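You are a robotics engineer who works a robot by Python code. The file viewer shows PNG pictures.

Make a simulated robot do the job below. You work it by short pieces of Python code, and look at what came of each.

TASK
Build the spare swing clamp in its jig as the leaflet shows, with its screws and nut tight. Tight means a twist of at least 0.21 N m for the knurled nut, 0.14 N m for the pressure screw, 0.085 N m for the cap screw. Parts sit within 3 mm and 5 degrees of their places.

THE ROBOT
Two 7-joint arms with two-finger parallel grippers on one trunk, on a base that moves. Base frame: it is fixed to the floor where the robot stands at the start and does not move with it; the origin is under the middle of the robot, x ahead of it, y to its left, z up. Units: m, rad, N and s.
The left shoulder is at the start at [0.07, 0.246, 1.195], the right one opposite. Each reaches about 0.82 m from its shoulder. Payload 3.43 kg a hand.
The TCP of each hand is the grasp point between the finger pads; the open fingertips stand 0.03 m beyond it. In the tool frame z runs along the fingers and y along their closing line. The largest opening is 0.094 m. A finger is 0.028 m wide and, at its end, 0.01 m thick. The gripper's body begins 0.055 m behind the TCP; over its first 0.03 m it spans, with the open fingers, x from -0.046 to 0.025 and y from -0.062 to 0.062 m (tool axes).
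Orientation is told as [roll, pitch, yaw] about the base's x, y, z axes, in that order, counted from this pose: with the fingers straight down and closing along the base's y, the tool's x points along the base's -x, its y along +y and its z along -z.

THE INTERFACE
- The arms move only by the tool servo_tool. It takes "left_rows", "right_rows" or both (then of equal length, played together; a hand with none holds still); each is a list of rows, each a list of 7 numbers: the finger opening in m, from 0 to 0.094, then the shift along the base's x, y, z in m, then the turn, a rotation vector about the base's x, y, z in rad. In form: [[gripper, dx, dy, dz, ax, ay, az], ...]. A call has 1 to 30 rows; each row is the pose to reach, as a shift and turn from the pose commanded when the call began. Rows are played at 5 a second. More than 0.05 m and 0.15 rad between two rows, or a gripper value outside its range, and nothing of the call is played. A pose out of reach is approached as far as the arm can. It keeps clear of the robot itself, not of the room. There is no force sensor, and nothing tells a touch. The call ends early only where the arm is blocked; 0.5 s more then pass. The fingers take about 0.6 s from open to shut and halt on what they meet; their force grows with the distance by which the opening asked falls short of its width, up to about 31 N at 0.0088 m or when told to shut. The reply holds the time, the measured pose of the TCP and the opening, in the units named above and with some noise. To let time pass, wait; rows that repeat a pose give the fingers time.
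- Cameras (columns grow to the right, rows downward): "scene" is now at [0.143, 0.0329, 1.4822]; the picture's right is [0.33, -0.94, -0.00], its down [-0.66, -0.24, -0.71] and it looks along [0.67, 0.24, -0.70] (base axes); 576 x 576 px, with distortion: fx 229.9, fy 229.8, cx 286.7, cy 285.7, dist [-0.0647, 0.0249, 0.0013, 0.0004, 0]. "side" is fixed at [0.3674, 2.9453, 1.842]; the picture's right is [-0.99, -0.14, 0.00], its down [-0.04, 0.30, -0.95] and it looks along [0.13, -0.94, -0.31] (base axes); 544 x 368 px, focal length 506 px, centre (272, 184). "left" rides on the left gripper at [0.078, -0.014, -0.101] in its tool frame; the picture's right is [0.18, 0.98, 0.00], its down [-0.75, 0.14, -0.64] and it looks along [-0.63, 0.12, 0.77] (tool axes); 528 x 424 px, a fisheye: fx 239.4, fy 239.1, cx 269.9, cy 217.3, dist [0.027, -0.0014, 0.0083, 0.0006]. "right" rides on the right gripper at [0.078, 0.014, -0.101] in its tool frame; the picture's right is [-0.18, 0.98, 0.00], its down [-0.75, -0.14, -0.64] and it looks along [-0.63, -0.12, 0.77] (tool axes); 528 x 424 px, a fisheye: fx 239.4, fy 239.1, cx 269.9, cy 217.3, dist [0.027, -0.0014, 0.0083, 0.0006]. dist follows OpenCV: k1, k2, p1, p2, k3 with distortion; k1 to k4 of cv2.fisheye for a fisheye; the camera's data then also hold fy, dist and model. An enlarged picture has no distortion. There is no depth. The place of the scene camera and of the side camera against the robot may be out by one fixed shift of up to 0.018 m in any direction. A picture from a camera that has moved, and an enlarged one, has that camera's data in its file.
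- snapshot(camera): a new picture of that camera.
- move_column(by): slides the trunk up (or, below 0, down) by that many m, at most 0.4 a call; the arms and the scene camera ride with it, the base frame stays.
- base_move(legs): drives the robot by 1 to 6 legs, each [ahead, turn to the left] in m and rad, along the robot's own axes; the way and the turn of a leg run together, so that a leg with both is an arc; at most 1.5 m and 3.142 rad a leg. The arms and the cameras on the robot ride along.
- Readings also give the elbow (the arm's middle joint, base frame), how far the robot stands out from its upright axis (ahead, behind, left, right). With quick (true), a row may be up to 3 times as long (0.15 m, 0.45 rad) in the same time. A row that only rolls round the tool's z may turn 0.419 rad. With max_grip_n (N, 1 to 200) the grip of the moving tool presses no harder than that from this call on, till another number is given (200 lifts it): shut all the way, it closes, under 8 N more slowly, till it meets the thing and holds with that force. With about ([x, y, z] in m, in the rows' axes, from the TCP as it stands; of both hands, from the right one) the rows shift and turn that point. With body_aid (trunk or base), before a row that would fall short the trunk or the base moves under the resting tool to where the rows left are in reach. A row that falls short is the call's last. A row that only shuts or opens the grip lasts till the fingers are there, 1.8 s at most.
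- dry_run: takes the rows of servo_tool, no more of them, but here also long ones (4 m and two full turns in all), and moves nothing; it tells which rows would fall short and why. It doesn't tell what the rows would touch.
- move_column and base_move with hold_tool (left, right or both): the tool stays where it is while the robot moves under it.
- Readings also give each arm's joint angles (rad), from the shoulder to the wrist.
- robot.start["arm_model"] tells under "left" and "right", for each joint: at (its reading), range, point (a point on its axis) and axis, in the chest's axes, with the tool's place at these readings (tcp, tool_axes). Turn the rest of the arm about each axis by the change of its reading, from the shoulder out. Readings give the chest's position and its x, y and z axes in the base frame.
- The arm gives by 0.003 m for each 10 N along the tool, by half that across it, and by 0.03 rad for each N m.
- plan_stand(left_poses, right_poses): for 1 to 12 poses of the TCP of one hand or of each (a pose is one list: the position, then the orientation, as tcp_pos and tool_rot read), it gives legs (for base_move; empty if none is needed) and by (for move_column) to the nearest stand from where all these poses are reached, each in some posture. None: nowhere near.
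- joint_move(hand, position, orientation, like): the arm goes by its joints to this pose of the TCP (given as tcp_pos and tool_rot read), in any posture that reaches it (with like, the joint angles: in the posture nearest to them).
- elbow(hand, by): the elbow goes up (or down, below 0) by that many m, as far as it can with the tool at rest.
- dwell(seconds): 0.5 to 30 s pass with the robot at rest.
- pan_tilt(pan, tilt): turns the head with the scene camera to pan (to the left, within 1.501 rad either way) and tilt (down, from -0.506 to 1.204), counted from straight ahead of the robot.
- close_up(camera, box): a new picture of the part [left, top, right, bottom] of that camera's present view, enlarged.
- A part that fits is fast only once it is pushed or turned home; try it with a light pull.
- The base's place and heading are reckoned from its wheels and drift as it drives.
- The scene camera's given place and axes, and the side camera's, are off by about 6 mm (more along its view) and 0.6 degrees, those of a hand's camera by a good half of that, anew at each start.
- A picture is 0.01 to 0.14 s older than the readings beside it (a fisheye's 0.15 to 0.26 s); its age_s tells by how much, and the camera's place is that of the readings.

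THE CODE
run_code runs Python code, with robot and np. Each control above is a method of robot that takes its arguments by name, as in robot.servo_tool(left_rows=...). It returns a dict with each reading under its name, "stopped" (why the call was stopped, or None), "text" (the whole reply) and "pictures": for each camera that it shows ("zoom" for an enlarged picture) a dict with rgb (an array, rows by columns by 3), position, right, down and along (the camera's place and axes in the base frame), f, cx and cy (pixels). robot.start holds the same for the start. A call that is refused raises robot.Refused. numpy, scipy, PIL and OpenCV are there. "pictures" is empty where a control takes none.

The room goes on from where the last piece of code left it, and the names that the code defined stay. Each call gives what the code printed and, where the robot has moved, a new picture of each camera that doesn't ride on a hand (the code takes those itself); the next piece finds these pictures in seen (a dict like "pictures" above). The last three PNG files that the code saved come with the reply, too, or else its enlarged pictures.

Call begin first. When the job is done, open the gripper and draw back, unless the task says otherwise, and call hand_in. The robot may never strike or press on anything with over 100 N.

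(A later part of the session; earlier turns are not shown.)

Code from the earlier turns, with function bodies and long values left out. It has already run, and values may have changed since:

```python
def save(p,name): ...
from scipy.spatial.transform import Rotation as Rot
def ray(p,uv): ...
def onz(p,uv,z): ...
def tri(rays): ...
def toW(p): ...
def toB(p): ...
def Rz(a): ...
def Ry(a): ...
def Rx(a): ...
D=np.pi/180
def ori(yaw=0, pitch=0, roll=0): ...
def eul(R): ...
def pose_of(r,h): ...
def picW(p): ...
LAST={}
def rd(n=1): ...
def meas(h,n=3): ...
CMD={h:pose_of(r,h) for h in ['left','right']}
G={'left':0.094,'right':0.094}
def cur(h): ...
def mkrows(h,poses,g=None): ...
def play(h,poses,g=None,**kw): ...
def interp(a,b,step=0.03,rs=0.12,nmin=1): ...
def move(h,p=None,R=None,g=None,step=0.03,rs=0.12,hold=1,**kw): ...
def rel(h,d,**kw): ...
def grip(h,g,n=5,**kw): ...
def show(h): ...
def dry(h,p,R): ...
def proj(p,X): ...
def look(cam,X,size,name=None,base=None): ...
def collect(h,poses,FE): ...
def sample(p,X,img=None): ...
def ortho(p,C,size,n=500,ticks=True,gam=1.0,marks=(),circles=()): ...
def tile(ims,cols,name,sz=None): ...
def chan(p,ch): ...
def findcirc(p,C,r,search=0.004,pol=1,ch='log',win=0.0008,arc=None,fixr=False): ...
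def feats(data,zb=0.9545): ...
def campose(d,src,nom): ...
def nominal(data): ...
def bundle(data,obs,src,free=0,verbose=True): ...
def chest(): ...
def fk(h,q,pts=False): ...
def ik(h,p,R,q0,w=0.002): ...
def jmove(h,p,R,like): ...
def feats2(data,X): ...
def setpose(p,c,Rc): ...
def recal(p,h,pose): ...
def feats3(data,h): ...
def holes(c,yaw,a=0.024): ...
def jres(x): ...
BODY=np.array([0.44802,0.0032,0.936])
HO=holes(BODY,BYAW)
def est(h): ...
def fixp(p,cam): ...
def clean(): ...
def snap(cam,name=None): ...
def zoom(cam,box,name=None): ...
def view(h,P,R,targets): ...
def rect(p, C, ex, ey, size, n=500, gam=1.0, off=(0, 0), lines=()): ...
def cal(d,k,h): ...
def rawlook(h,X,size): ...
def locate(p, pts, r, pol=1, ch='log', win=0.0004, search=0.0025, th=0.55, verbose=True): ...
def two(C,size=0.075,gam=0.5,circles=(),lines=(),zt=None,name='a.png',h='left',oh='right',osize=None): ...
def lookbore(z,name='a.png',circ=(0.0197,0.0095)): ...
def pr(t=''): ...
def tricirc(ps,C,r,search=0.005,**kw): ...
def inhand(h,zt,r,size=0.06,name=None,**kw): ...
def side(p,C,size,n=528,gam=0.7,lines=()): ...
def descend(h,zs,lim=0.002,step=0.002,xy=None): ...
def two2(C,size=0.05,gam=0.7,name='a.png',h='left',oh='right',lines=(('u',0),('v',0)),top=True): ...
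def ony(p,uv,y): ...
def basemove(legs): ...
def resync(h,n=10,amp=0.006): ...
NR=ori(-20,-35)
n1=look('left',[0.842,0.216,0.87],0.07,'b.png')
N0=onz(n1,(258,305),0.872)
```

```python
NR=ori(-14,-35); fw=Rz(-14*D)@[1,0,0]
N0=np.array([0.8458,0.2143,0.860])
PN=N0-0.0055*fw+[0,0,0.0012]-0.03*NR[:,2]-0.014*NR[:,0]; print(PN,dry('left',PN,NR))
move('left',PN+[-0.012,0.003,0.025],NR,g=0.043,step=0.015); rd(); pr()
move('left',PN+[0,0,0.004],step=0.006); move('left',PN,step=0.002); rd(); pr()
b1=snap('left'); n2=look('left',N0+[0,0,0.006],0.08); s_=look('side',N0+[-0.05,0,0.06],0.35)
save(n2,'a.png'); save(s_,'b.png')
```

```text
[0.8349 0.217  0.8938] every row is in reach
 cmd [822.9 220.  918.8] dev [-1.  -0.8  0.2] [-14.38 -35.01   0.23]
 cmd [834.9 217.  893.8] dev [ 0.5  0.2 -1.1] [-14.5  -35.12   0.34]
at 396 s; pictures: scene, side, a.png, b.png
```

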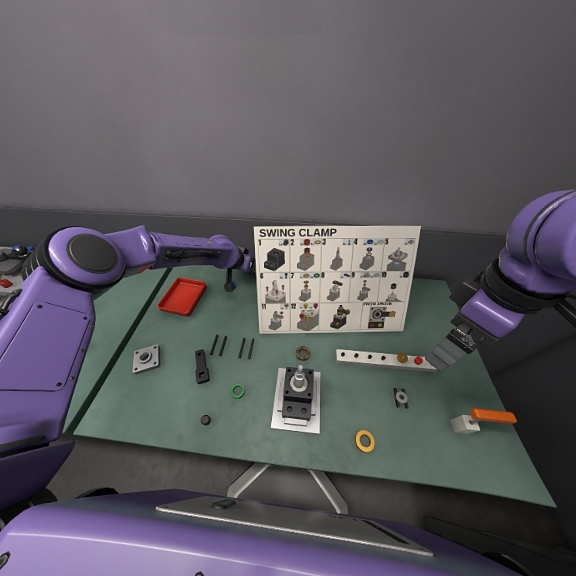

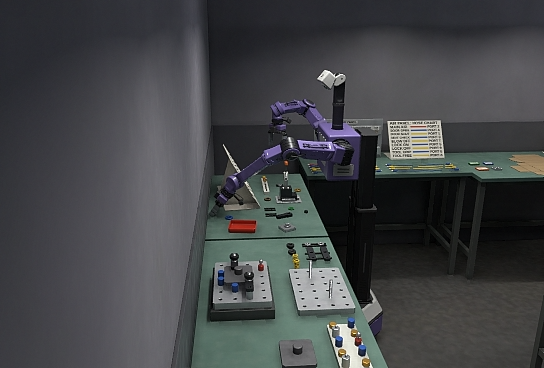

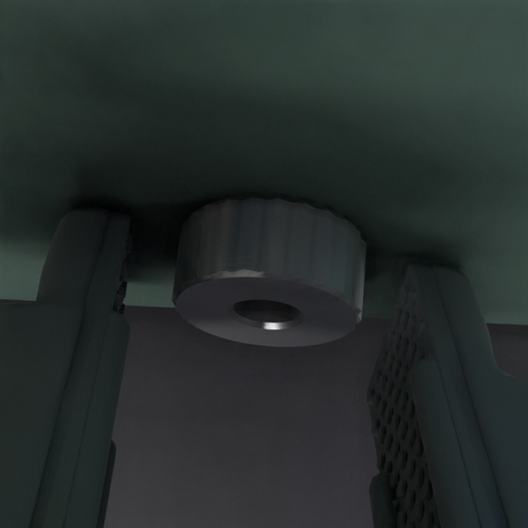

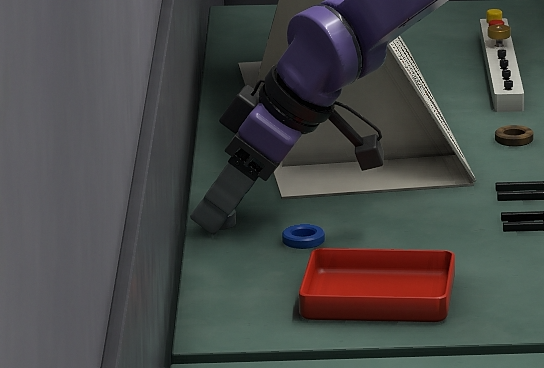

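```python
grip('left',0.0,n=8,max_grip_n=25); show('left')
rel('left',[-0.005,0.001,0.02],step=0.005); rd()
n3=look('left',N0+[-0.005,0,0.026],0.08)
PS=np.array([0.58,0.315,0.860]); PN2=PN-N0+PS
rel('left',[-0.04,0.02,0.04],step=0.015)
print(dry('left',PN2+[0,0,0.06],NR))
move('left',PN2+[0,0,0.06],step=0.02); show('left')
move('left',PN2+[0,0,0.008],step=0.01); rd(); pr()
n4=look('left',PS+[0,0,0.012],0.08)
tile([n3,n4],2,'a.png')
```

```text
left at [0.8346 0.217  0.8944] ypr [-14.5  -35.12   0.34] open 0.0287 | meas-cmd mm [-0.3 -0.   0.6] q [1.845, 0.298, 0.513, 1.138, -0.935, -0.354, 0.449]
every row is in reach
left at [0.569  0.3169 0.9544] ypr [-14.32 -35.12   0.23] open 0.0287 | meas-cmd mm [-0.1 -0.9  0.6] q [2.615, 0.079, -0.29, 2.342, -1.086, 0.538, 0.333]
 cmd [569.1 317.7 901.8] dev [-0.8 -1.3 -0.2] [-14.32 -35.12   0.23]
at 406 s; pictures: scene, side, a.png
```

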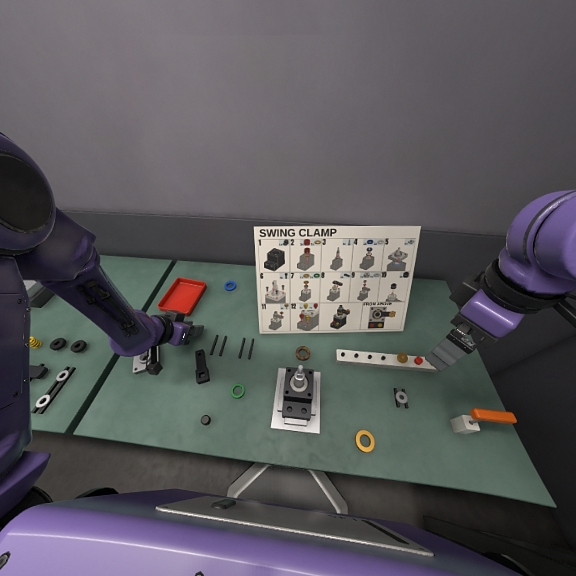

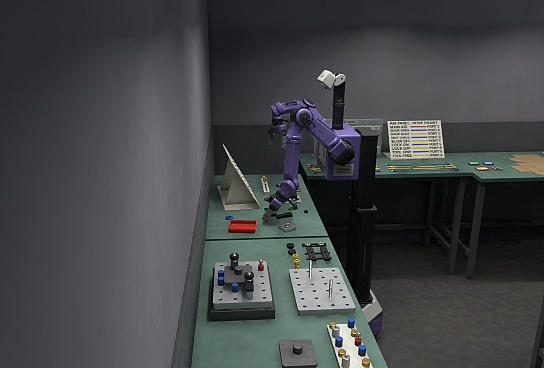

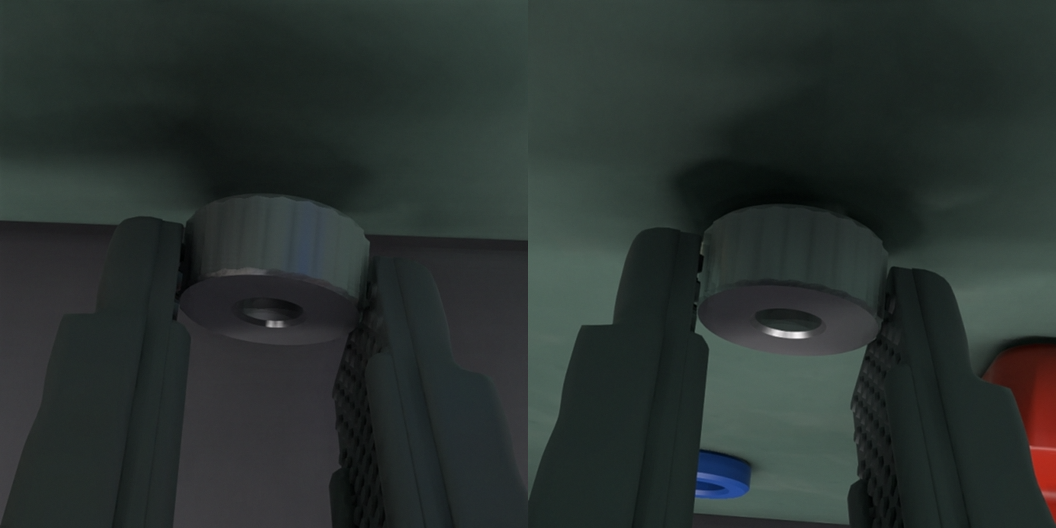

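```python
move('left',PN2+[0,0,0.0002],step=0.002); rd(); pr()
grip('left',0.045,n=5); rel('left',[-0.005,0,0.03],step=0.01); rel('left',[0.02,0,0.1]); show('left')
BL=np.array([0.763,0.262,0.869])
print(dry('left',[0.66,0.3,1.03],ori(0)))
print(dry('left',[BL[0],BL[1],0.89],ori(0)))
```

```text
cmd [569.1 317.7 894. ] dev [ 0.3 -1.   0.2] [-14.32 -35.12   0.23]
left at [0.5825 0.3169 1.024 ] ypr [-14.44 -35.07   0.57] open 0.0449 | meas-cmd mm [-1.6 -0.8 -0. ] q [2.904, 0.274, -0.239, 2.327, -1.599, 0.157, 0.935]
every row is in reach
every row is in reach
at 412 s; pictures: scene, side
```

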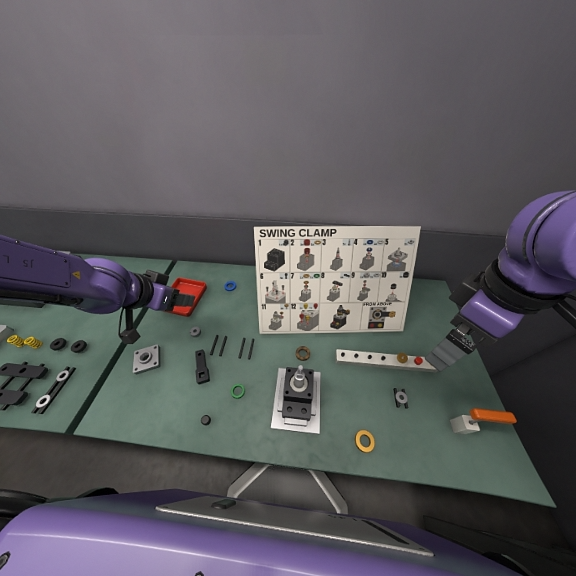

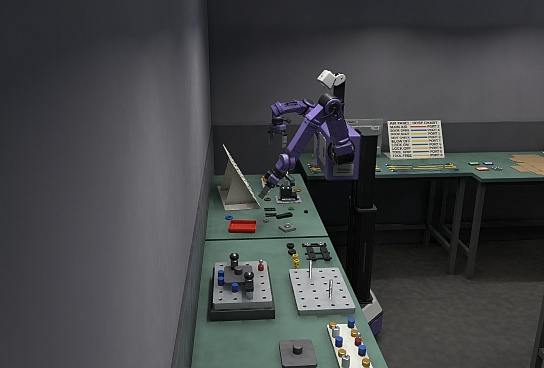

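```python
move('left',[0.66,0.3,1.03],ori(0),g=0.052,rs=0.08); show('left'); rd()
ba=look('left',BL,0.07)
move('left',[BL[0],BL[1],0.925],step=0.02); rd(); show('left')
bb=look('left',BL,0.07)
tile([bb,ortho(bb,BL,0.06,528,gam=0.7,marks=[BL]),ortho(bb,[BL[0],BL[1],0.86],0.06,528,gam=0.7,marks=[BL])],3,'a.png')
```

```text
left at [0.6574 0.3001 1.0298] ypr [-0.46 -0.97 -0.11] open 0.0518 | meas-cmd mm [-2.6  0.1 -0.2] q [2.45, -0.3, -0.382, 1.642, -2.866, 1.133, 2.334]
left at [0.7599 0.2607 0.924 ] ypr [-0.46 -1.09 -0.11] open 0.0518 | meas-cmd mm [-3.1 -1.3 -1. ] q [1.913, -0.286, -0.515, 1.021, -2.791, 1.223, 2.48]
at 419 s; pictures: scene, side, a.png
```

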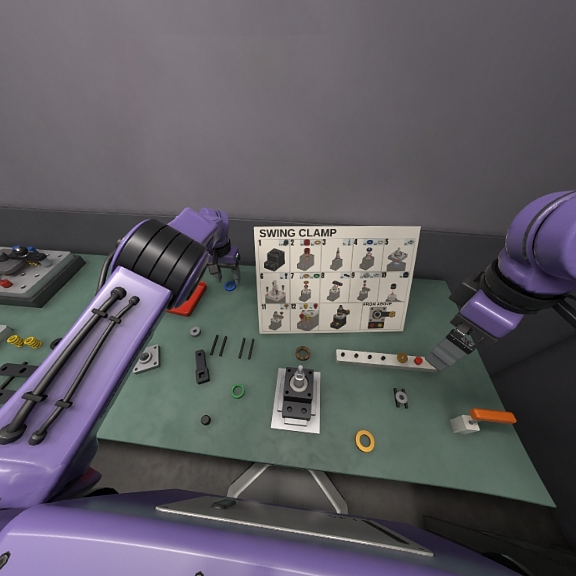

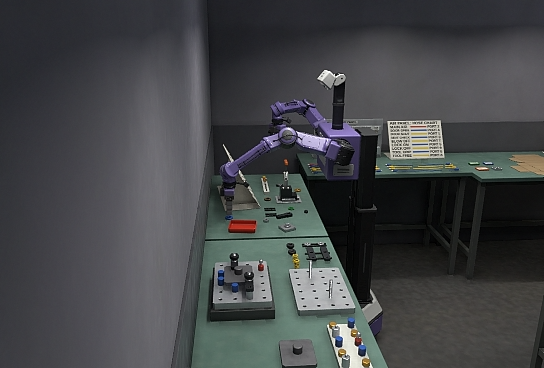

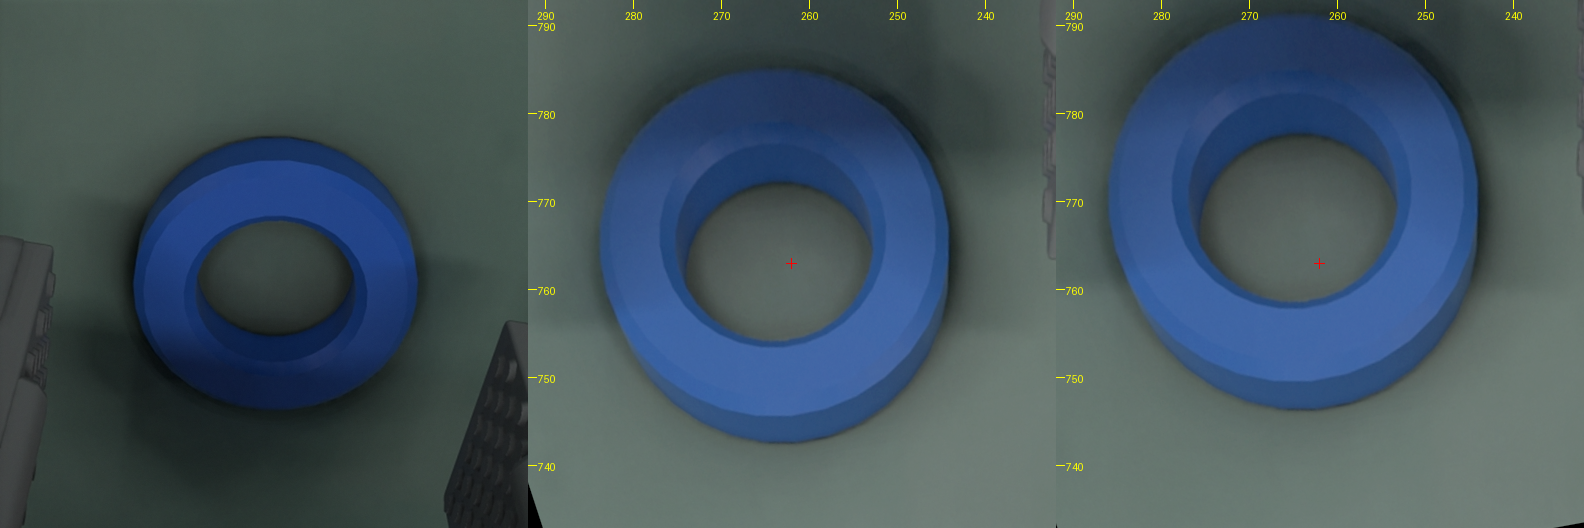

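```python
move('left',[0.74,0.29,1.0]); print(dry('left',[0.62,0.42,1.12],ori(0,-10)))
move('left',[0.64,0.42,1.12],ori(0,-10)); show('left')
P=np.array([0.60,0.42,1.15]); q,e=ik('left',P,ori(0),[2.6,0.9,0.5,1.8,-0.5,-1.6,1.0]); print(q,e)
r=jmove('left',P,ori(0),q); show('left')
```

```text
every row is in reach
left at [0.6371 0.418  1.1201] ypr [ -0.69 -11.12  -0.11] open 0.0518 | meas-cmd mm [-2.9 -2.   0.1] q [2.567, -0.218, -0.679, 1.686, -2.756, 1.208, 1.944]
[ 2.7703  0.992   0.441   1.6381 -0.4415 -1.8688  0.8739] 8.825885688296563e-06
None
left at [0.6017 0.4196 1.151 ] ypr [-0.29  0.   -0.11] open 0.0518 | meas-cmd mm [ 1.7 -0.4  1. ] q [2.803, 0.941, 0.367, 1.635, -0.415, -1.808, 0.813]
at 426 s; pictures: scene, side
```

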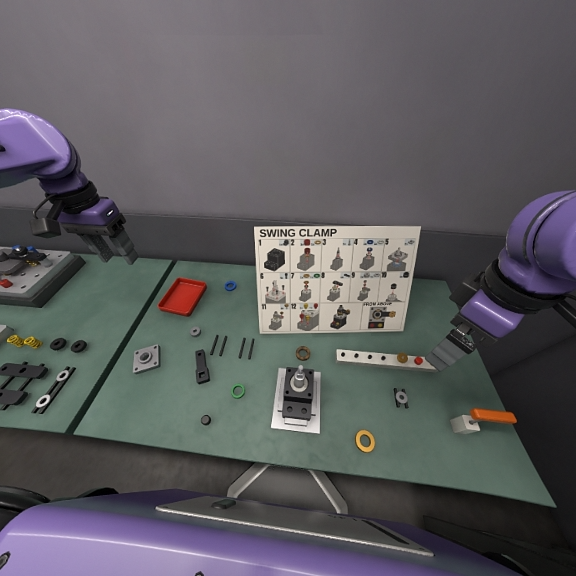

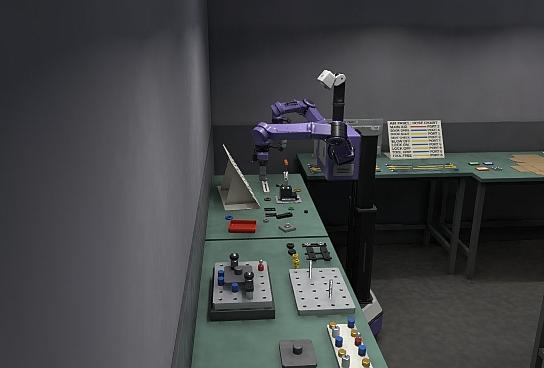

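```python
move('left',[0.70,0.3,1.02],ori(0)); resync('left',6)
BL=np.array([0.763,0.263,0.869])
move('left',[BL[0],BL[1],0.92],ori(0),step=0.02); rd(); show('left')
bb=look('left',BL,0.07)
f=findcirc(bb,[BL[0],BL[1],0.8675],0.0198,0.005,-1,ch='br',arc=(0,100)); print(f['C'],f['r'],f['inl'])
f2=findcirc(bb,[BL[0],BL[1],0.86],0.0198,0.005,-1,ch='br',arc=(180,70)); print(f2['C'],f2['r'],f2['inl'])
tile([bb,ortho(bb,BL,0.06,528,gam=0.7,marks=[BL],circles=[(f['C'],f['r'])]),ortho(bb,[BL[0],BL[1],0.86],0.06,528,gam=0.7,marks=[BL],circles=[(f2['C'],f2['r'])])],3,'a.png')
```

```text
left resync [ 0.51  0.17 -0.18] [-1.7  -0.35  0.23] [0.49 0.19 0.49]
left at [0.7633 0.2638 0.9207] ypr [-0.17  0.11  0.  ] open 0.0518 | meas-cmd mm [0.3 0.8 0.7] q [1.838, 0.34, 0.654, 0.963, -0.456, -1.311, 0.668]
[0.7642 0.264  0.8675] 0.02010511005154265 0.9142857142857143
[0.7644 0.2641 0.86  ] 0.02002172561746315 0.9714285714285714
at 436 s; pictures: scene, side, a.png
```

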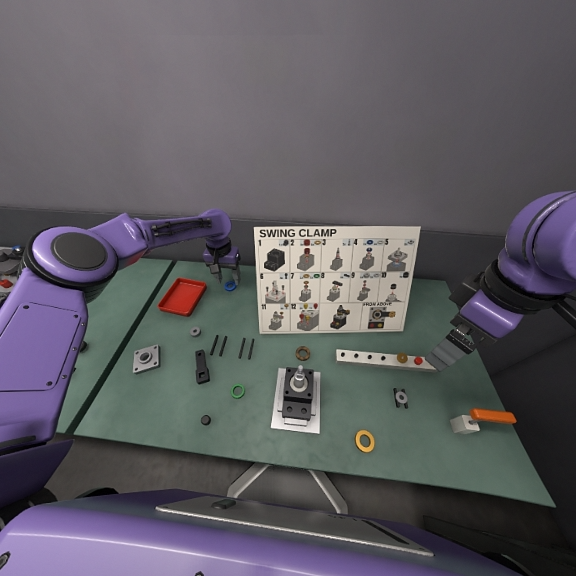

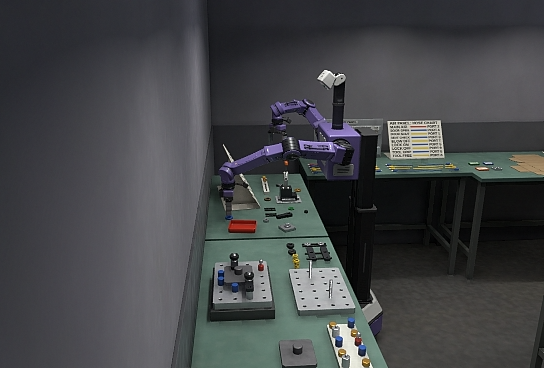

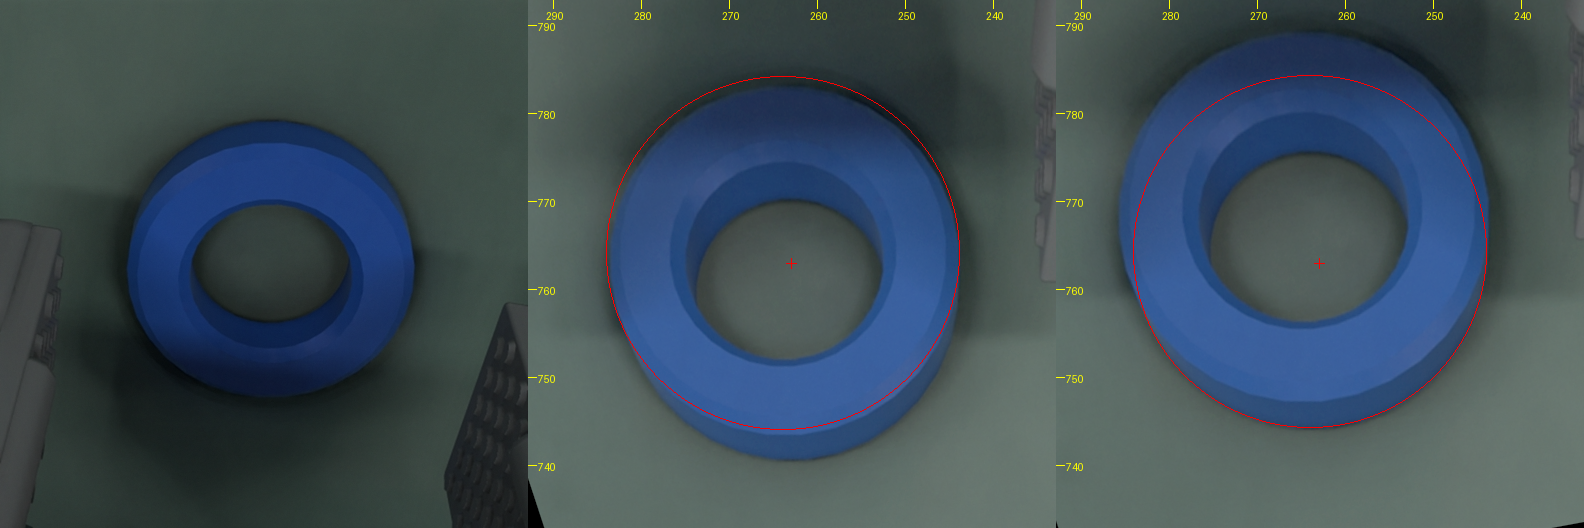

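```python
move('left',[0.7643,0.2640,0.90],step=0.008); move('left',[0.7643,0.2640,0.8933],step=0.002); rd(); pr()
grip('left',0.0,n=8,max_grip_n=18); show('left')
rel('left',[0,0,0.02],step=0.005); rd()
v1=inhand('left',0.0258,0.0113,name='a.png',pol=-1,ch='br',arc=(0,100))
move('left',[0.70,0.29,1.0],step=0.02); move('left',[0.58,0.28,1.08],step=0.02)
def basemove(legs):
    c0,Rc0=chest(); r=robot.base_move(legs=legs); print(r['stopped']); rd(3); c1,Rc1=chest(); print(c0,c1,LAST['r']['robot x, y, heading'])
    dR=Rz(np.arctan2(Rc1[1,0],Rc1[0,0])-np.arctan2(Rc0[1,0],Rc0[0,0])); c1[2]=c0[2]
    for h in CMD: CMD[h]=(c1+dR@(CMD[h][0]-c0),dR@CMD[h][1]); show(h)
basemove([[-0.12,0]])
resync('left',10); resync('right',10)
```

```text
cmd [764.3 264.  893.3] dev [-1.5 -1.1  0.5] [-0.17  0.11  0.  ]
left at [0.7632 0.2628 0.8944] ypr [-0.17  0.17  0.  ] open 0.0381 | meas-cmd mm [-1.1 -1.2  1.1] q [1.777, 0.319, 0.648, 0.915, -0.459, -1.274, 0.639]
in hand [-1.12  0.39 25.8 ] r 12.99 inl 0.91
None
[0.122  0.0045 1.1873] [0.0004 0.0029 1.1885] [0.2175, 0.1802, 0.224]
left at [0.4578 0.2793 1.0803] ypr [ 0.06  0.17 -0.  ] open 0.0381 | meas-cmd mm [ 0.1 -0.3  0.3] q [2.69, 0.761, 0.449, 1.95, -0.52, -1.428, 1.018]
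right at [ 0.3595 -0.239   1.1408] ypr [44.98  0.06 -0.29] open 0.0942 | meas-cmd mm [-1.9 -7.   0.8] q [2.679, 1.19, 0.892, 2.278, -0.398, -2.002, 0.864]
left resync [-0.17 -0.39  0.31] [-1.66  2.95 -1.8 ] [0.89 0.67 0.57]
right resync [-1.67 -6.65  0.92] [-2.82 -3.65  2.49] [0.41 0.4  0.6 ]
at 468 s; pictures: scene, side, a.png
```

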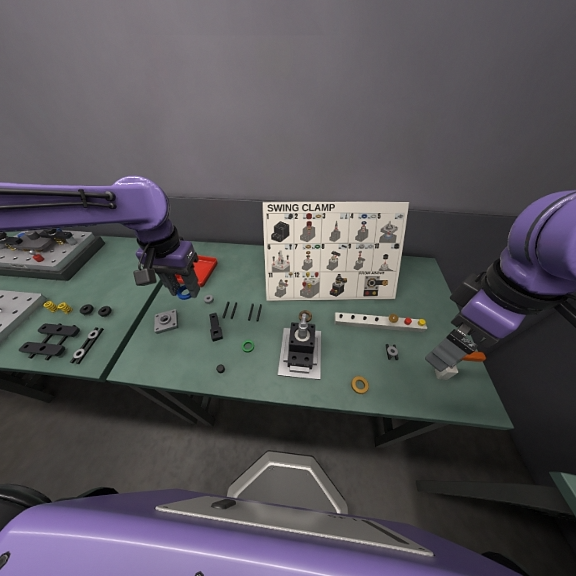

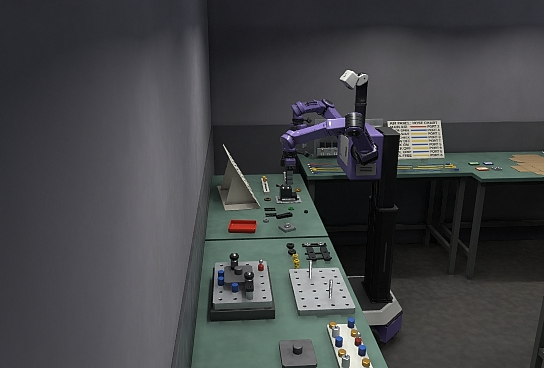

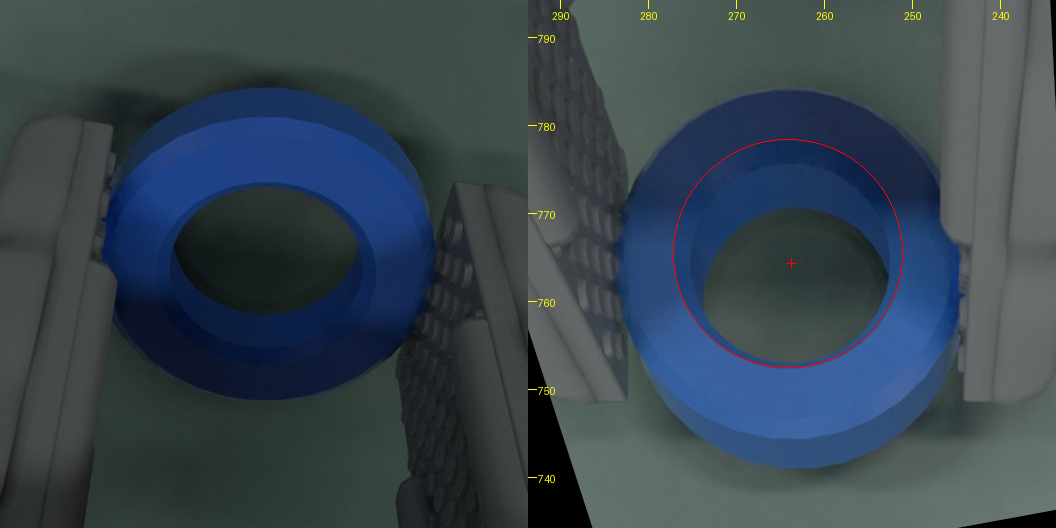

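```python
def survey_holes(h,poses,H_,r=0.00388,size=0.085,search=0.003,pol=1,win=0.0003,th=0.75):
    out=[];ims=[]
    for P,R in poses:
        w=view(h,P,R,[(np.mean(H_,0),size)])[0]; ims.append(w); A=[];B=[]
        for X in H_:
            f=findcirc(w,X,r,search,pol,win=win)
            if f and f['inl']>th and abs(f['r']-r)<0.0002: A.append(X);B.append(f['C'])
        A=np.array(A);B=np.array(B)
        if len(A)>=2:
            a=(A-A.mean(0))[:,:2]@[1,1j]; b=(B-B.mean(0))[:,:2]@[1,1j]; s_=(np.conj(a)@b)/(np.conj(a)@a)
            c=(B.mean(0)[:2]@[1,1j])+s_*((np.mean(H_,0)-A.mean(0))[:2]@[1,1j])
            print(len(A),'centre %.2f %.2f'%(c.real*1e3,c.imag*1e3),'dyaw %.2f'%(np.angle(s_)/D),'scale %.4f'%abs(s_),'cam',(w['position']-np.mean(H_,0)).round(3)); out.append([c.real,c.imag,np.angle(s_),abs(s_)])
        else: print('few',len(A))
    return np.array(out),ims
move('right',[0.44,-0.1,1.1],ori(45))
o,ims=survey_holes('right',[([0.49,0.0,1.075],ori(0)),([0.48,0.02,1.075],ori(45)),([0.45,0.04,1.075],ori(90)),([0.42,0.03,1.075],ori(140)),([0.48,-0.02,1.075],ori(-45)),([0.45,-0.035,1.075],ori(-85))],HO)
print(o.mean(0)); tile([ortho(w,BODY,0.08,350,gam=0.6,circles=[(x,0.00388) for x in HO]) for w in ims],3,'a.png')
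```

```text
4 centre 448.14 5.34 dyaw 0.11 scale 0.9985 cam [-0.033  0.008  0.237]
4 centre 448.65 4.82 dyaw 0.08 scale 0.9961 cam [-0.029 -0.028  0.237]
3 centre 449.17 5.04 dyaw -0.01 scale 0.9977 cam [-0.01  -0.038  0.237]
2 centre 448.53 5.18 dyaw 0.22 scale 0.9981 cam [ 0.022 -0.031  0.237]
4 centre 448.74 4.50 dyaw 0.12 scale 0.9983 cam [-0.013  0.038  0.237]
3 centre 448.79 5.51 dyaw 0.19 scale 0.9962 cam [0.007 0.038 0.237]
[0.4487 0.0051 0.0021 0.9975]
at 488 s; pictures: scene, side, a.png
```

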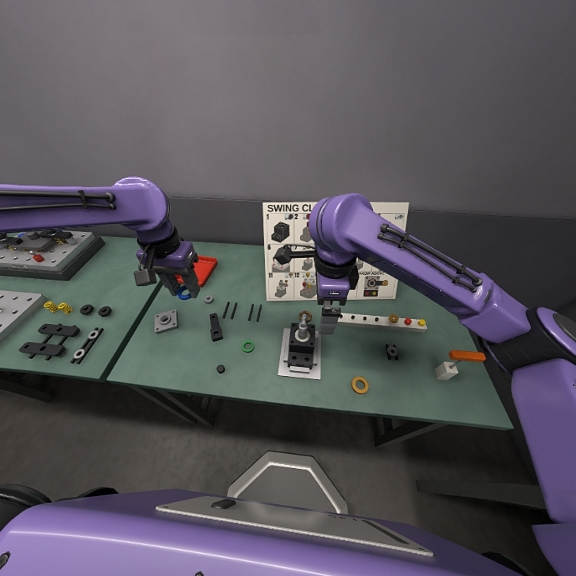

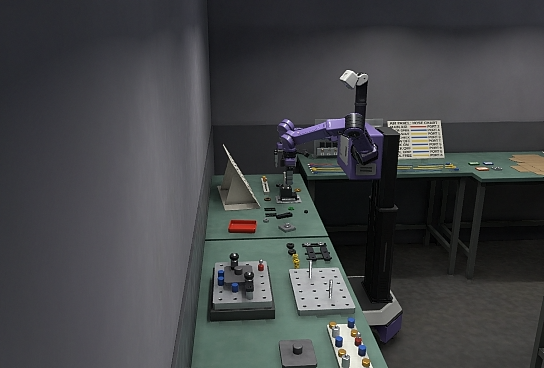

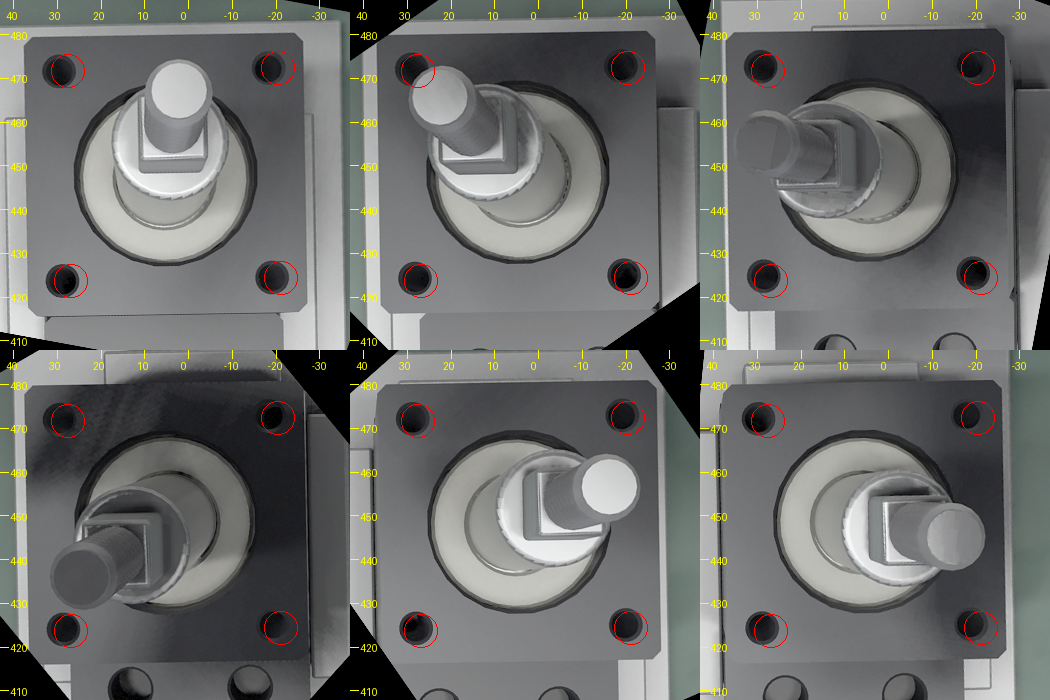

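```python
print(toW(LAST['r']['right_elbow'])); show('right')
BODY=np.array([0.4486,0.0050,0.936]); BYAW=0.0165; HO=holes(BODY,BYAW); SH=np.array([BODY[0],BODY[1],0.9815])
move('right',[0.44,-0.12,1.1],ori(0)); move('right',[0.44,-0.17,1.09],ori(90,-42)); 
OBS_R=(np.array([0.46,-0.15,0.985]),ori(90,-42)); move('right',*OBS_R); show('right'); print(toW(LAST['r']['right_elbow']))
move('left',[BODY[0],BODY[1]+0.1,1.08],ori(0),step=0.02)
move('left',[BODY[0]-0.0003,BODY[1],1.075],step=0.02)
move('left',[BODY[0]-0.0003,BODY[1],1.0175],step=0.008); rd(); pr()
w,o=two2(SH)
```

```text
[ 0.3477 -0.3319  1.1537]
right at [ 0.4489 -0.0349  1.0754] ypr [-85.26  -0.11   0.34] open 0.0942 | meas-cmd mm [-1.1  0.1  0.4] q [1.396, 0.435, 1.97, 1.806, -0.686, -2.487, -2.482]
right at [ 0.4438 -0.0778  1.0813] ypr [-39.02  -0.06  -0.11] open 0.0942 | meas-cmd mm [-16.2  72.2  96.3] q [1.248, 0.506, 2.155, 1.904, -0.445, -2.843, -3.03]
[ 0.334  -0.355   1.1181]
 cmd [ 448.3    5.  1017.5] dev [ 0.8 10.9  3. ] [ 0.74 -0.46 -2.92]
at 498 s; pictures: scene, side, a.png
```

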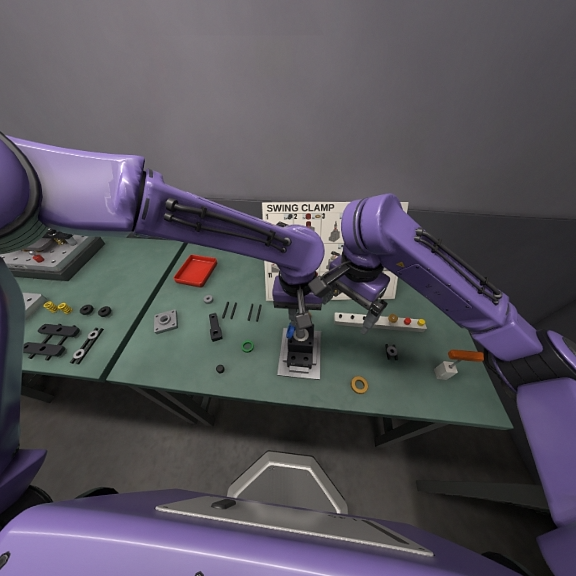

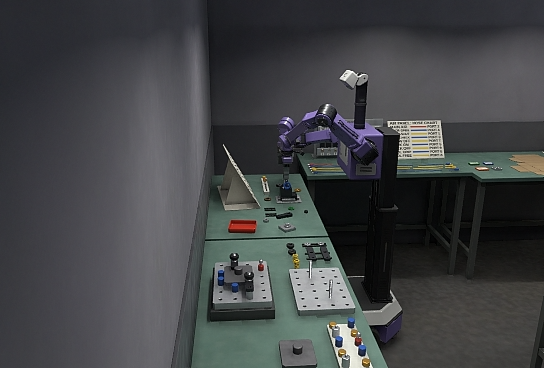

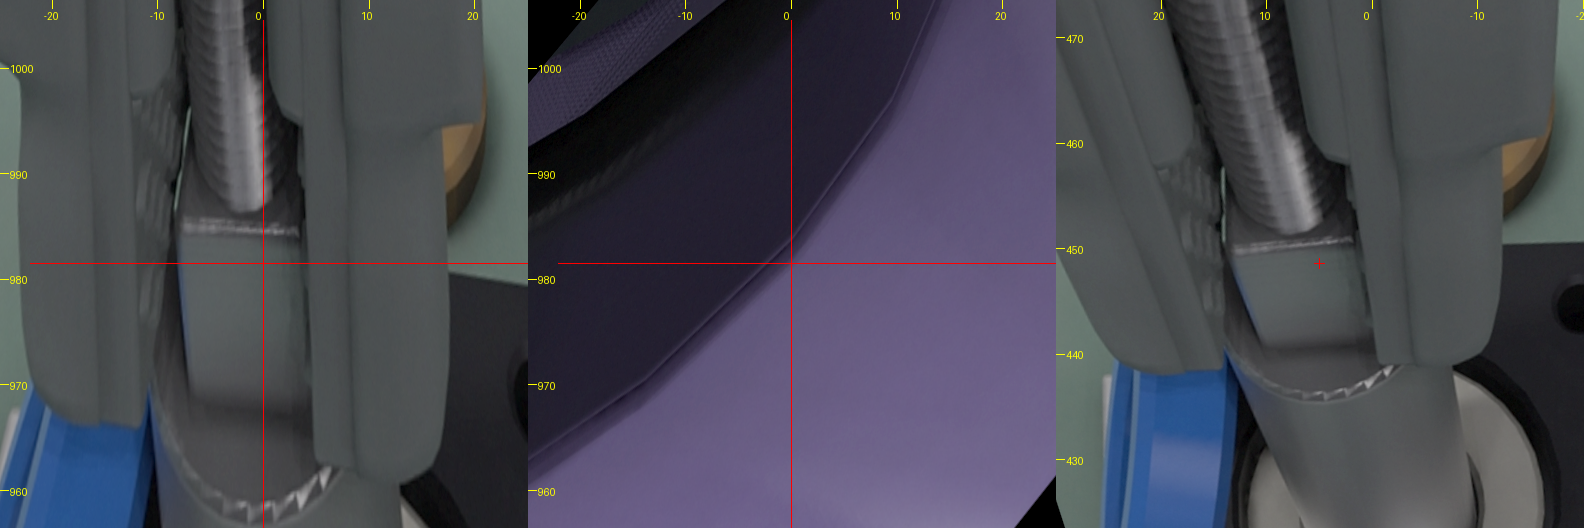

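```python
print(LAST['r']['text'])
r=robot.dry_run(left_rows=[[0.03,0,0,0,0,0,0]]); print(r['text'])
a=look('scene',BODY+[0,0,0.03],0.2); b=look('side',BODY+[0,0,0.03],0.3); c=look('left',BODY+[0,0.01,0.02],0.14); d=snap('right')
tile([a,c],2,'a.png',576); save(b,'b.png'); save(d,'c.png')
```

```text
time: 498.3
left_tcp_pos: [0.6518, 0.2893, 1.0205]
left_tool_rot: [-0.051, -0.008, 0.223]
left_opening: 0.012
left_joint angles: [2.381, 0.103, 0.78, 1.775, -0.407, -1.061, 1.307]
left_elbow: [0.4368, 0.4955, 1.385]
right_tcp_pos: [0.6665, 0.1916, 1.079]
right_tool_rot: [-0.009, -0.002, -0.487]
right_opening: 0.0924
right_joint angles: [1.246, 0.513, 2.149, 1.906, -0.445, -2.84, -3.021]
right_elbow: [0.6156, -0.1016, 1.1225]
trunk travel left (down, up): [-0.768, 0.072]
robot x, y, heading: [0.2175, 0.1802, 0.224]
stands out: [0.503, 0.272, 0.32, 0.442]
chest position: [0.2163, 0.1806, 1.1893]
chest axes: [[0.9743, 0.2251, 0.0001], [-0.2251, 0.9743, 0.0018], [0.0003, -0.0017, 1.0]]
head pan, tilt: [0.101, 0.848]
every row is in reach
at 498 s; pictures: scene, side, a.png, b.png, c.png
```

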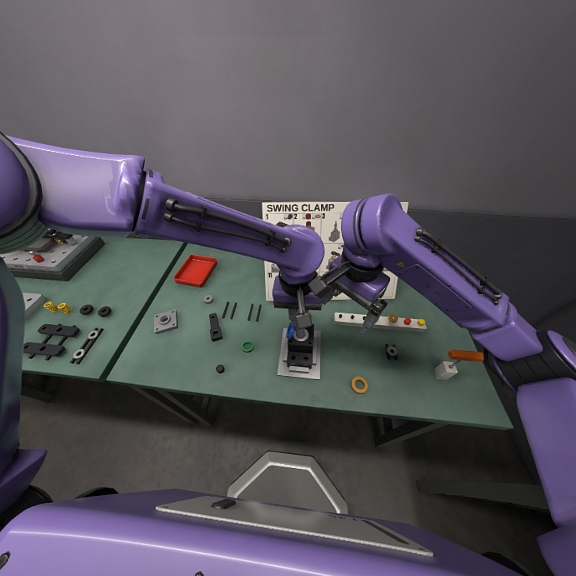

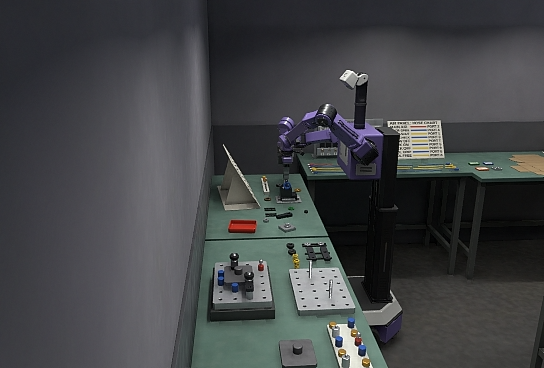

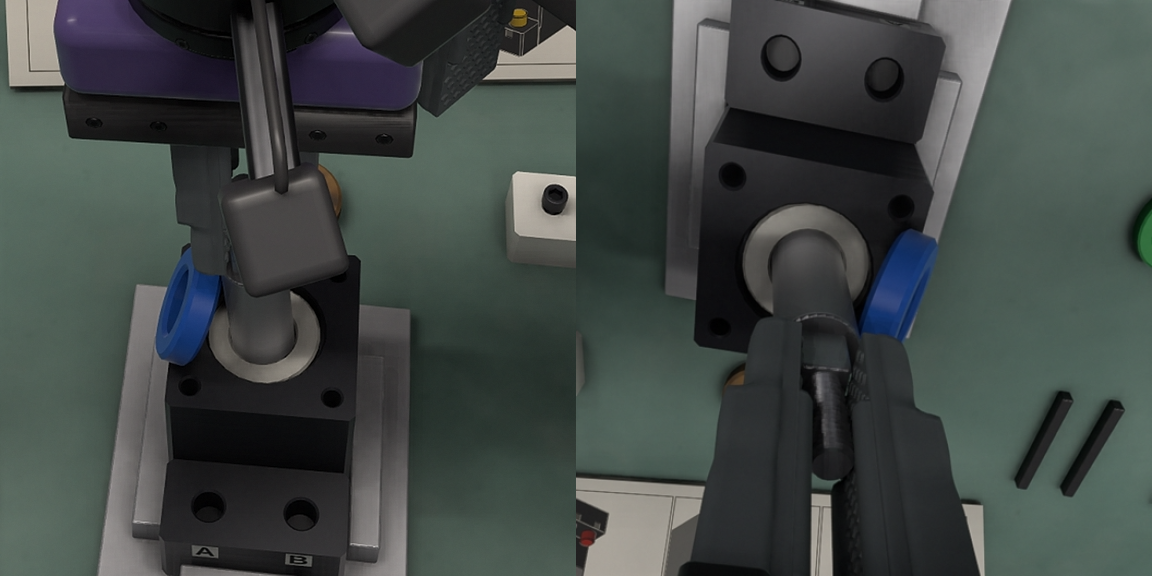

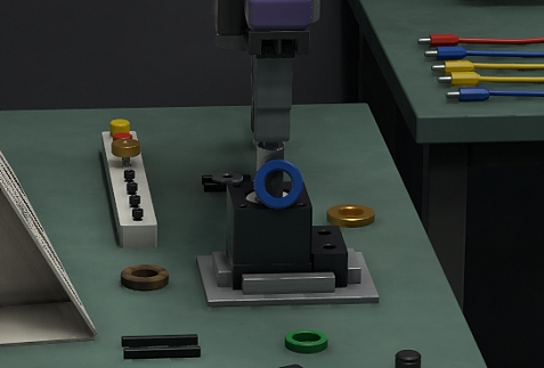

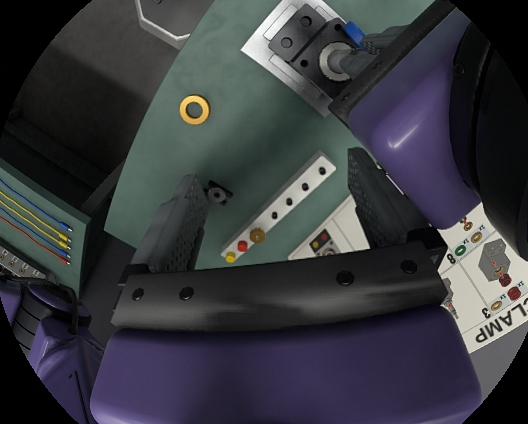

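```python
CMDL_OLD=CMD['left']; CMD['right']=cur('right')
def mlook(h,X,size):
    sv=CMD[h]; CMD[h]=cur(h)
    try: return look(h,X,size)
    finally: CMD[h]=sv
c=mlook('left',BODY+[0,0.01,0.01],0.1); d=mlook('right',BODY+[0,0.01,0.02],0.12); a=look('scene',BODY+[0,0,0.02],0.12); b=look('side',BODY+[0,0,0.02],0.2)
tile([ortho(c,BODY,0.1,528,gam=0.6,circles=[(x,0.00388) for x in HO]+[(BODY,0.021)]),ortho(d,BODY,0.1,528,gam=0.6,circles=[(x,0.00388) for x in HO]+[(BODY,0.021)]),rect(a,BODY+[0,0,0.02],[0,-1,0],[0,0,1],0.12,528,gam=0.7,off=(0,0.956))],3,'a.png')
tile([c,d,rect(b,BODY+[0,0.025,0.02],[-1,0,0],[0,0,1],0.12,528,gam=0.7,off=(0,0.956))],3,'b.png')
show('left'); show('right')
```

```text
left at [0.4491 0.0159 1.0205] ypr [ 0.74 -0.46 -2.92] open 0.012 | meas-cmd mm [ 0.8 10.9  3. ] q [2.381, 0.103, 0.78, 1.775, -0.407, -1.061, 1.307]
right at [ 0.4431 -0.0827  1.079 ] ypr [-39.94  -0.11  -0.52] open 0.0924 | meas-cmd mm [0. 0. 0.] q [1.246, 0.513, 2.149, 1.906, -0.445, -2.84, -3.021]
at 498 s; pictures: a.png, b.png
```

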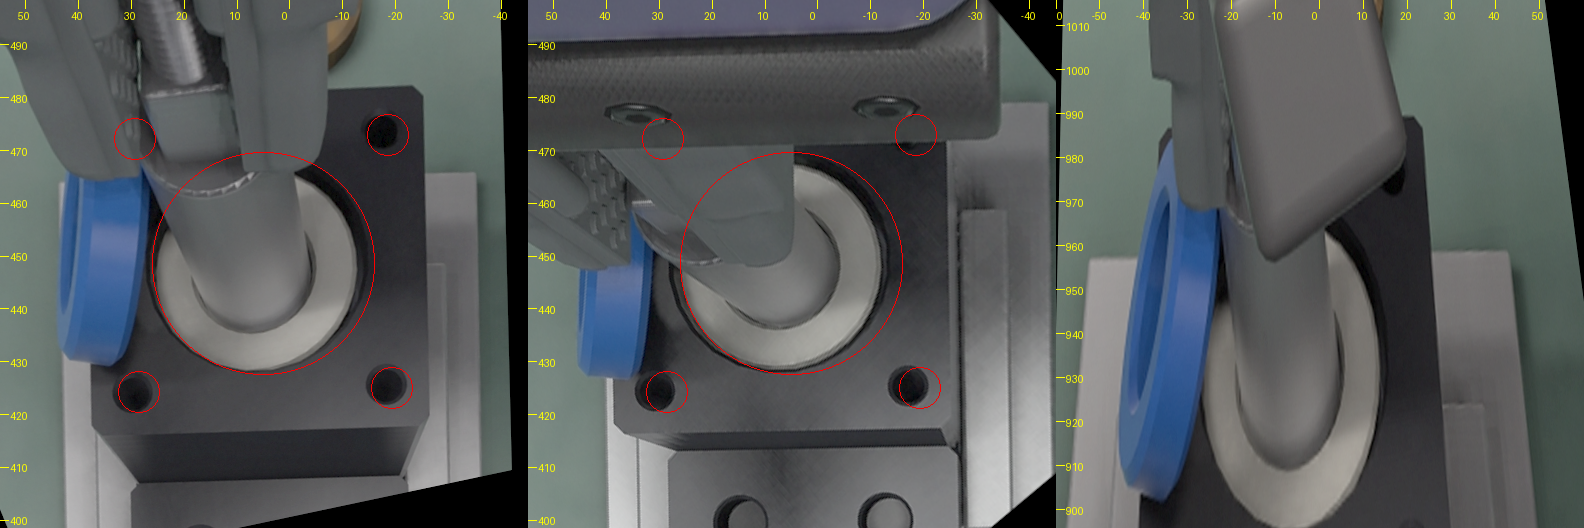

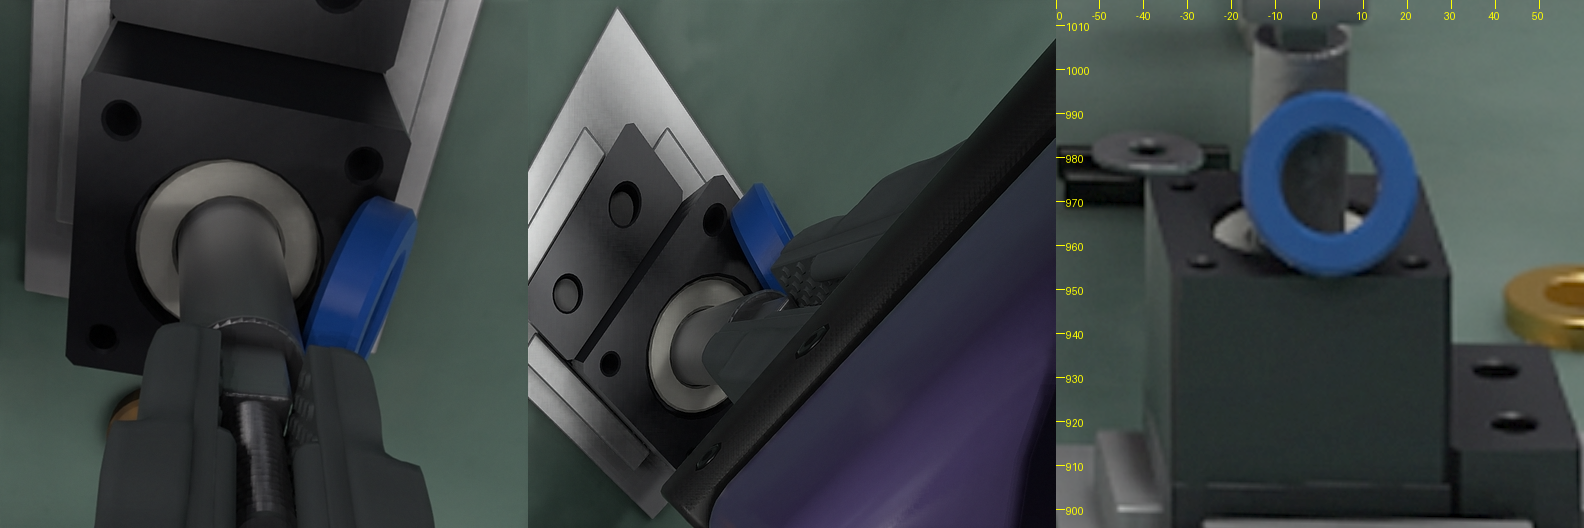

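```python
def play(h,poses,g=None,tol=0.008,**kw):
    r=None
    for i in range(0,len(poses),30):
        ch=poses[i:i+30]; rows=mkrows(h,ch,g)
        t=robot.dry_run(**{h+'_rows':rows})['text']
        if 'every row is in reach' not in t: raise RuntimeError('dry run: '+t)
        r=robot.servo_tool(**{h+'_rows':rows},**kw); LAST['r']=r; G[h]=rows[-1][0]
        extra=[l for l in r['text'].split('\n') if not l.startswith(('time','left_','right_','trunk travel','robot x','stands out','chest ','head pan'))]
        if extra: print('REPLY:',extra)
        if r['stopped']:
            CMD[h]=pose_of(r,h); raise RuntimeError('stopped: '+str(r['stopped']))
        CMD[h]=(np.array(ch[-1][0],float),ch[-1][1])
        pm,Rm=pose_of(r,h); e=np.linalg.norm(pm-CMD[h][0]); a=np.linalg.norm(Rot.from_matrix(Rm@CMD[h][1].T).as_rotvec())
        if e>tol or a>tol*6 or any('short' in l for l in extra):
            show(h); raise RuntimeError('off target: %.1f mm %.1f deg'%(e*1e3,a/D))
    return r
p,R=CMD['right']
for d in [(0,-0.015,0),(0,-0.03,0),(0,-0.06,0),(0,-0.03,-0.005),(0.01,-0.03,0),(-0.01,-0.03,0),(0.02,-0.06,-0.01),(0,-0.1,-0.02)]:
    print(d,dry('right',p+np.array(d),R))
print(robot.dry_run(right_rows=[[0.07,0,0,0,0,0,0]])['text'])
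```

```text
(0, -0.015, 0) right hand would fall short: row 1 (row 1: joint 6, 7 at its end (1 is at the shoulder); short by 0.008 m and 0.0 rad; another posture of the arm reaches the last pose; with body_aid the robot looks for a place from which the rows are in reach)
(0, -0.03, 0) right hand would fall short: row 1 (row 1: joint 6, 7 at its end (1 is at the shoulder); short by 0.021 m and 0.0 rad; another posture of the arm reaches the last pose; with body_aid the robot looks for a place from which the rows are in reach)
(0, -0.06, 0) right hand would fall short: row 1 (row 1: joint 6, 7 at its end (1 is at the shoulder); short by 0.051 m and 0.0 rad; another posture of the arm reaches the last pose; with body_aid the robot looks for a place from which the rows are in reach)
(0, -0.03, -0.005) right hand would fall short: row 1 (row 1: joint 6, 7 at its end (1 is at the shoulder); short by 0.021 m and 0.0 rad; another posture of the arm reaches the last pose; with body_aid the robot looks for a place from which the rows are in reach)
(0.01, -0.03, 0) right hand would fall short: row 1 (row 1: joint 6, 7 at its end (1 is at the shoulder); short by 0.029 m and 0.0 rad; another posture of the arm reaches the last pose; with body_aid the robot looks for a place from which the rows are in reach)
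(-0.01, -0.03, 0) every row is in reach
(0.02, -0.06, -0.01) right hand would fall short: row 1 (row 1: joint 6, 7 at its end (1 is at the shoulder); short by 0.061 m and 0.0 rad; another posture of the arm reaches the last pose; with body_aid the robot looks for a place from which the rows are in reach)
(0, -0.1, -0.02) right hand would fall short: row 1 (row 1: joint 6, 7 at its end (1 is at the shoulder); short by 0.097 m and 0.0 rad; another posture of the arm reaches the last pose; with body_aid the robot looks for a place from which the rows are in reach)
every row is in reach
at 498 s; pictures: scene, side
```

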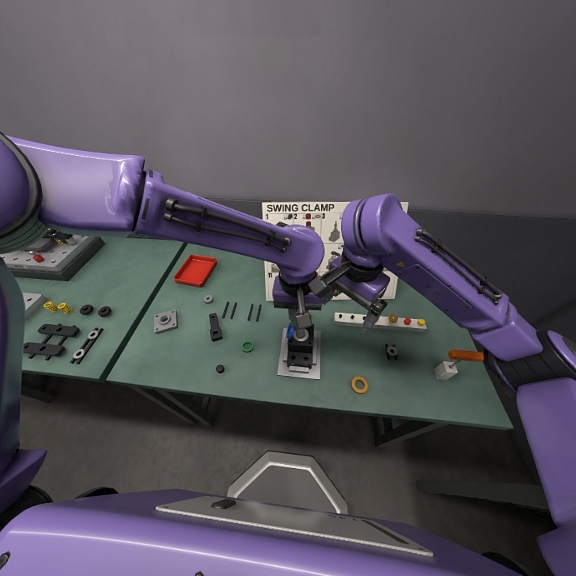

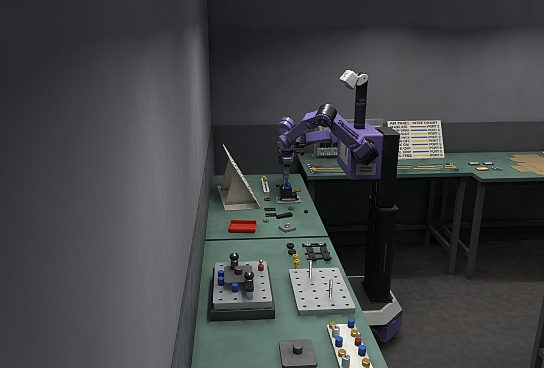

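```python
CMD['right']=(np.array([0.4438,-0.0778,1.0813]),ori(-39.02,-0.06,-0.11))
ims=[]
for i in range(4):
    rel('right',[-0.0012,-0.003,0],step=0.0006,tol=0.012); rd()
    print(i,'L',((cur('left')[0]-CMD['left'][0])*1e3).round(1),eul(cur('left')[1]).round(2),LAST['r']['left_opening'],'R',((cur('right')[0]-CMD['right'][0])*1e3).round(1),LAST['r']['right_opening'])
    ims.append(look('scene',BODY+[0,0.01,0.02],0.11))
tile(ims,4,'a.png',400)
```

```text
REPLY: ["right joints allow a turn about the tool's z of: [0.0, 0.0]"]
0 L [-0.1 10.6  3.1] [ 0.74 -0.63 -2.41] 0.012 R [ 0.3 -4.3 -2.5] 0.093
REPLY: ["right joints allow a turn about the tool's z of: [0.0, 0.0]"]
1 L [0.5 9.7 3.4] [ 0.4  -0.69 -2.01] 0.0121 R [ 0.  -4.8 -2.7] 0.0936
REPLY: ["right joints allow a turn about the tool's z of: [0.0, 0.0]"]
2 L [0.  8.2 2.7] [ 0.17 -0.46 -1.72] 0.0121 R [ 0.4 -3.1 -0.5] 0.0937
REPLY: ["right joints allow a turn about the tool's z of: [0.0, 0.0]"]
3 L [1.2 7.1 2.7] [ 0.06 -0.29 -1.38] 0.012 R [-0.5 -0.6 -1.1] 0.0942
at 507 s; pictures: scene, side, a.png
```

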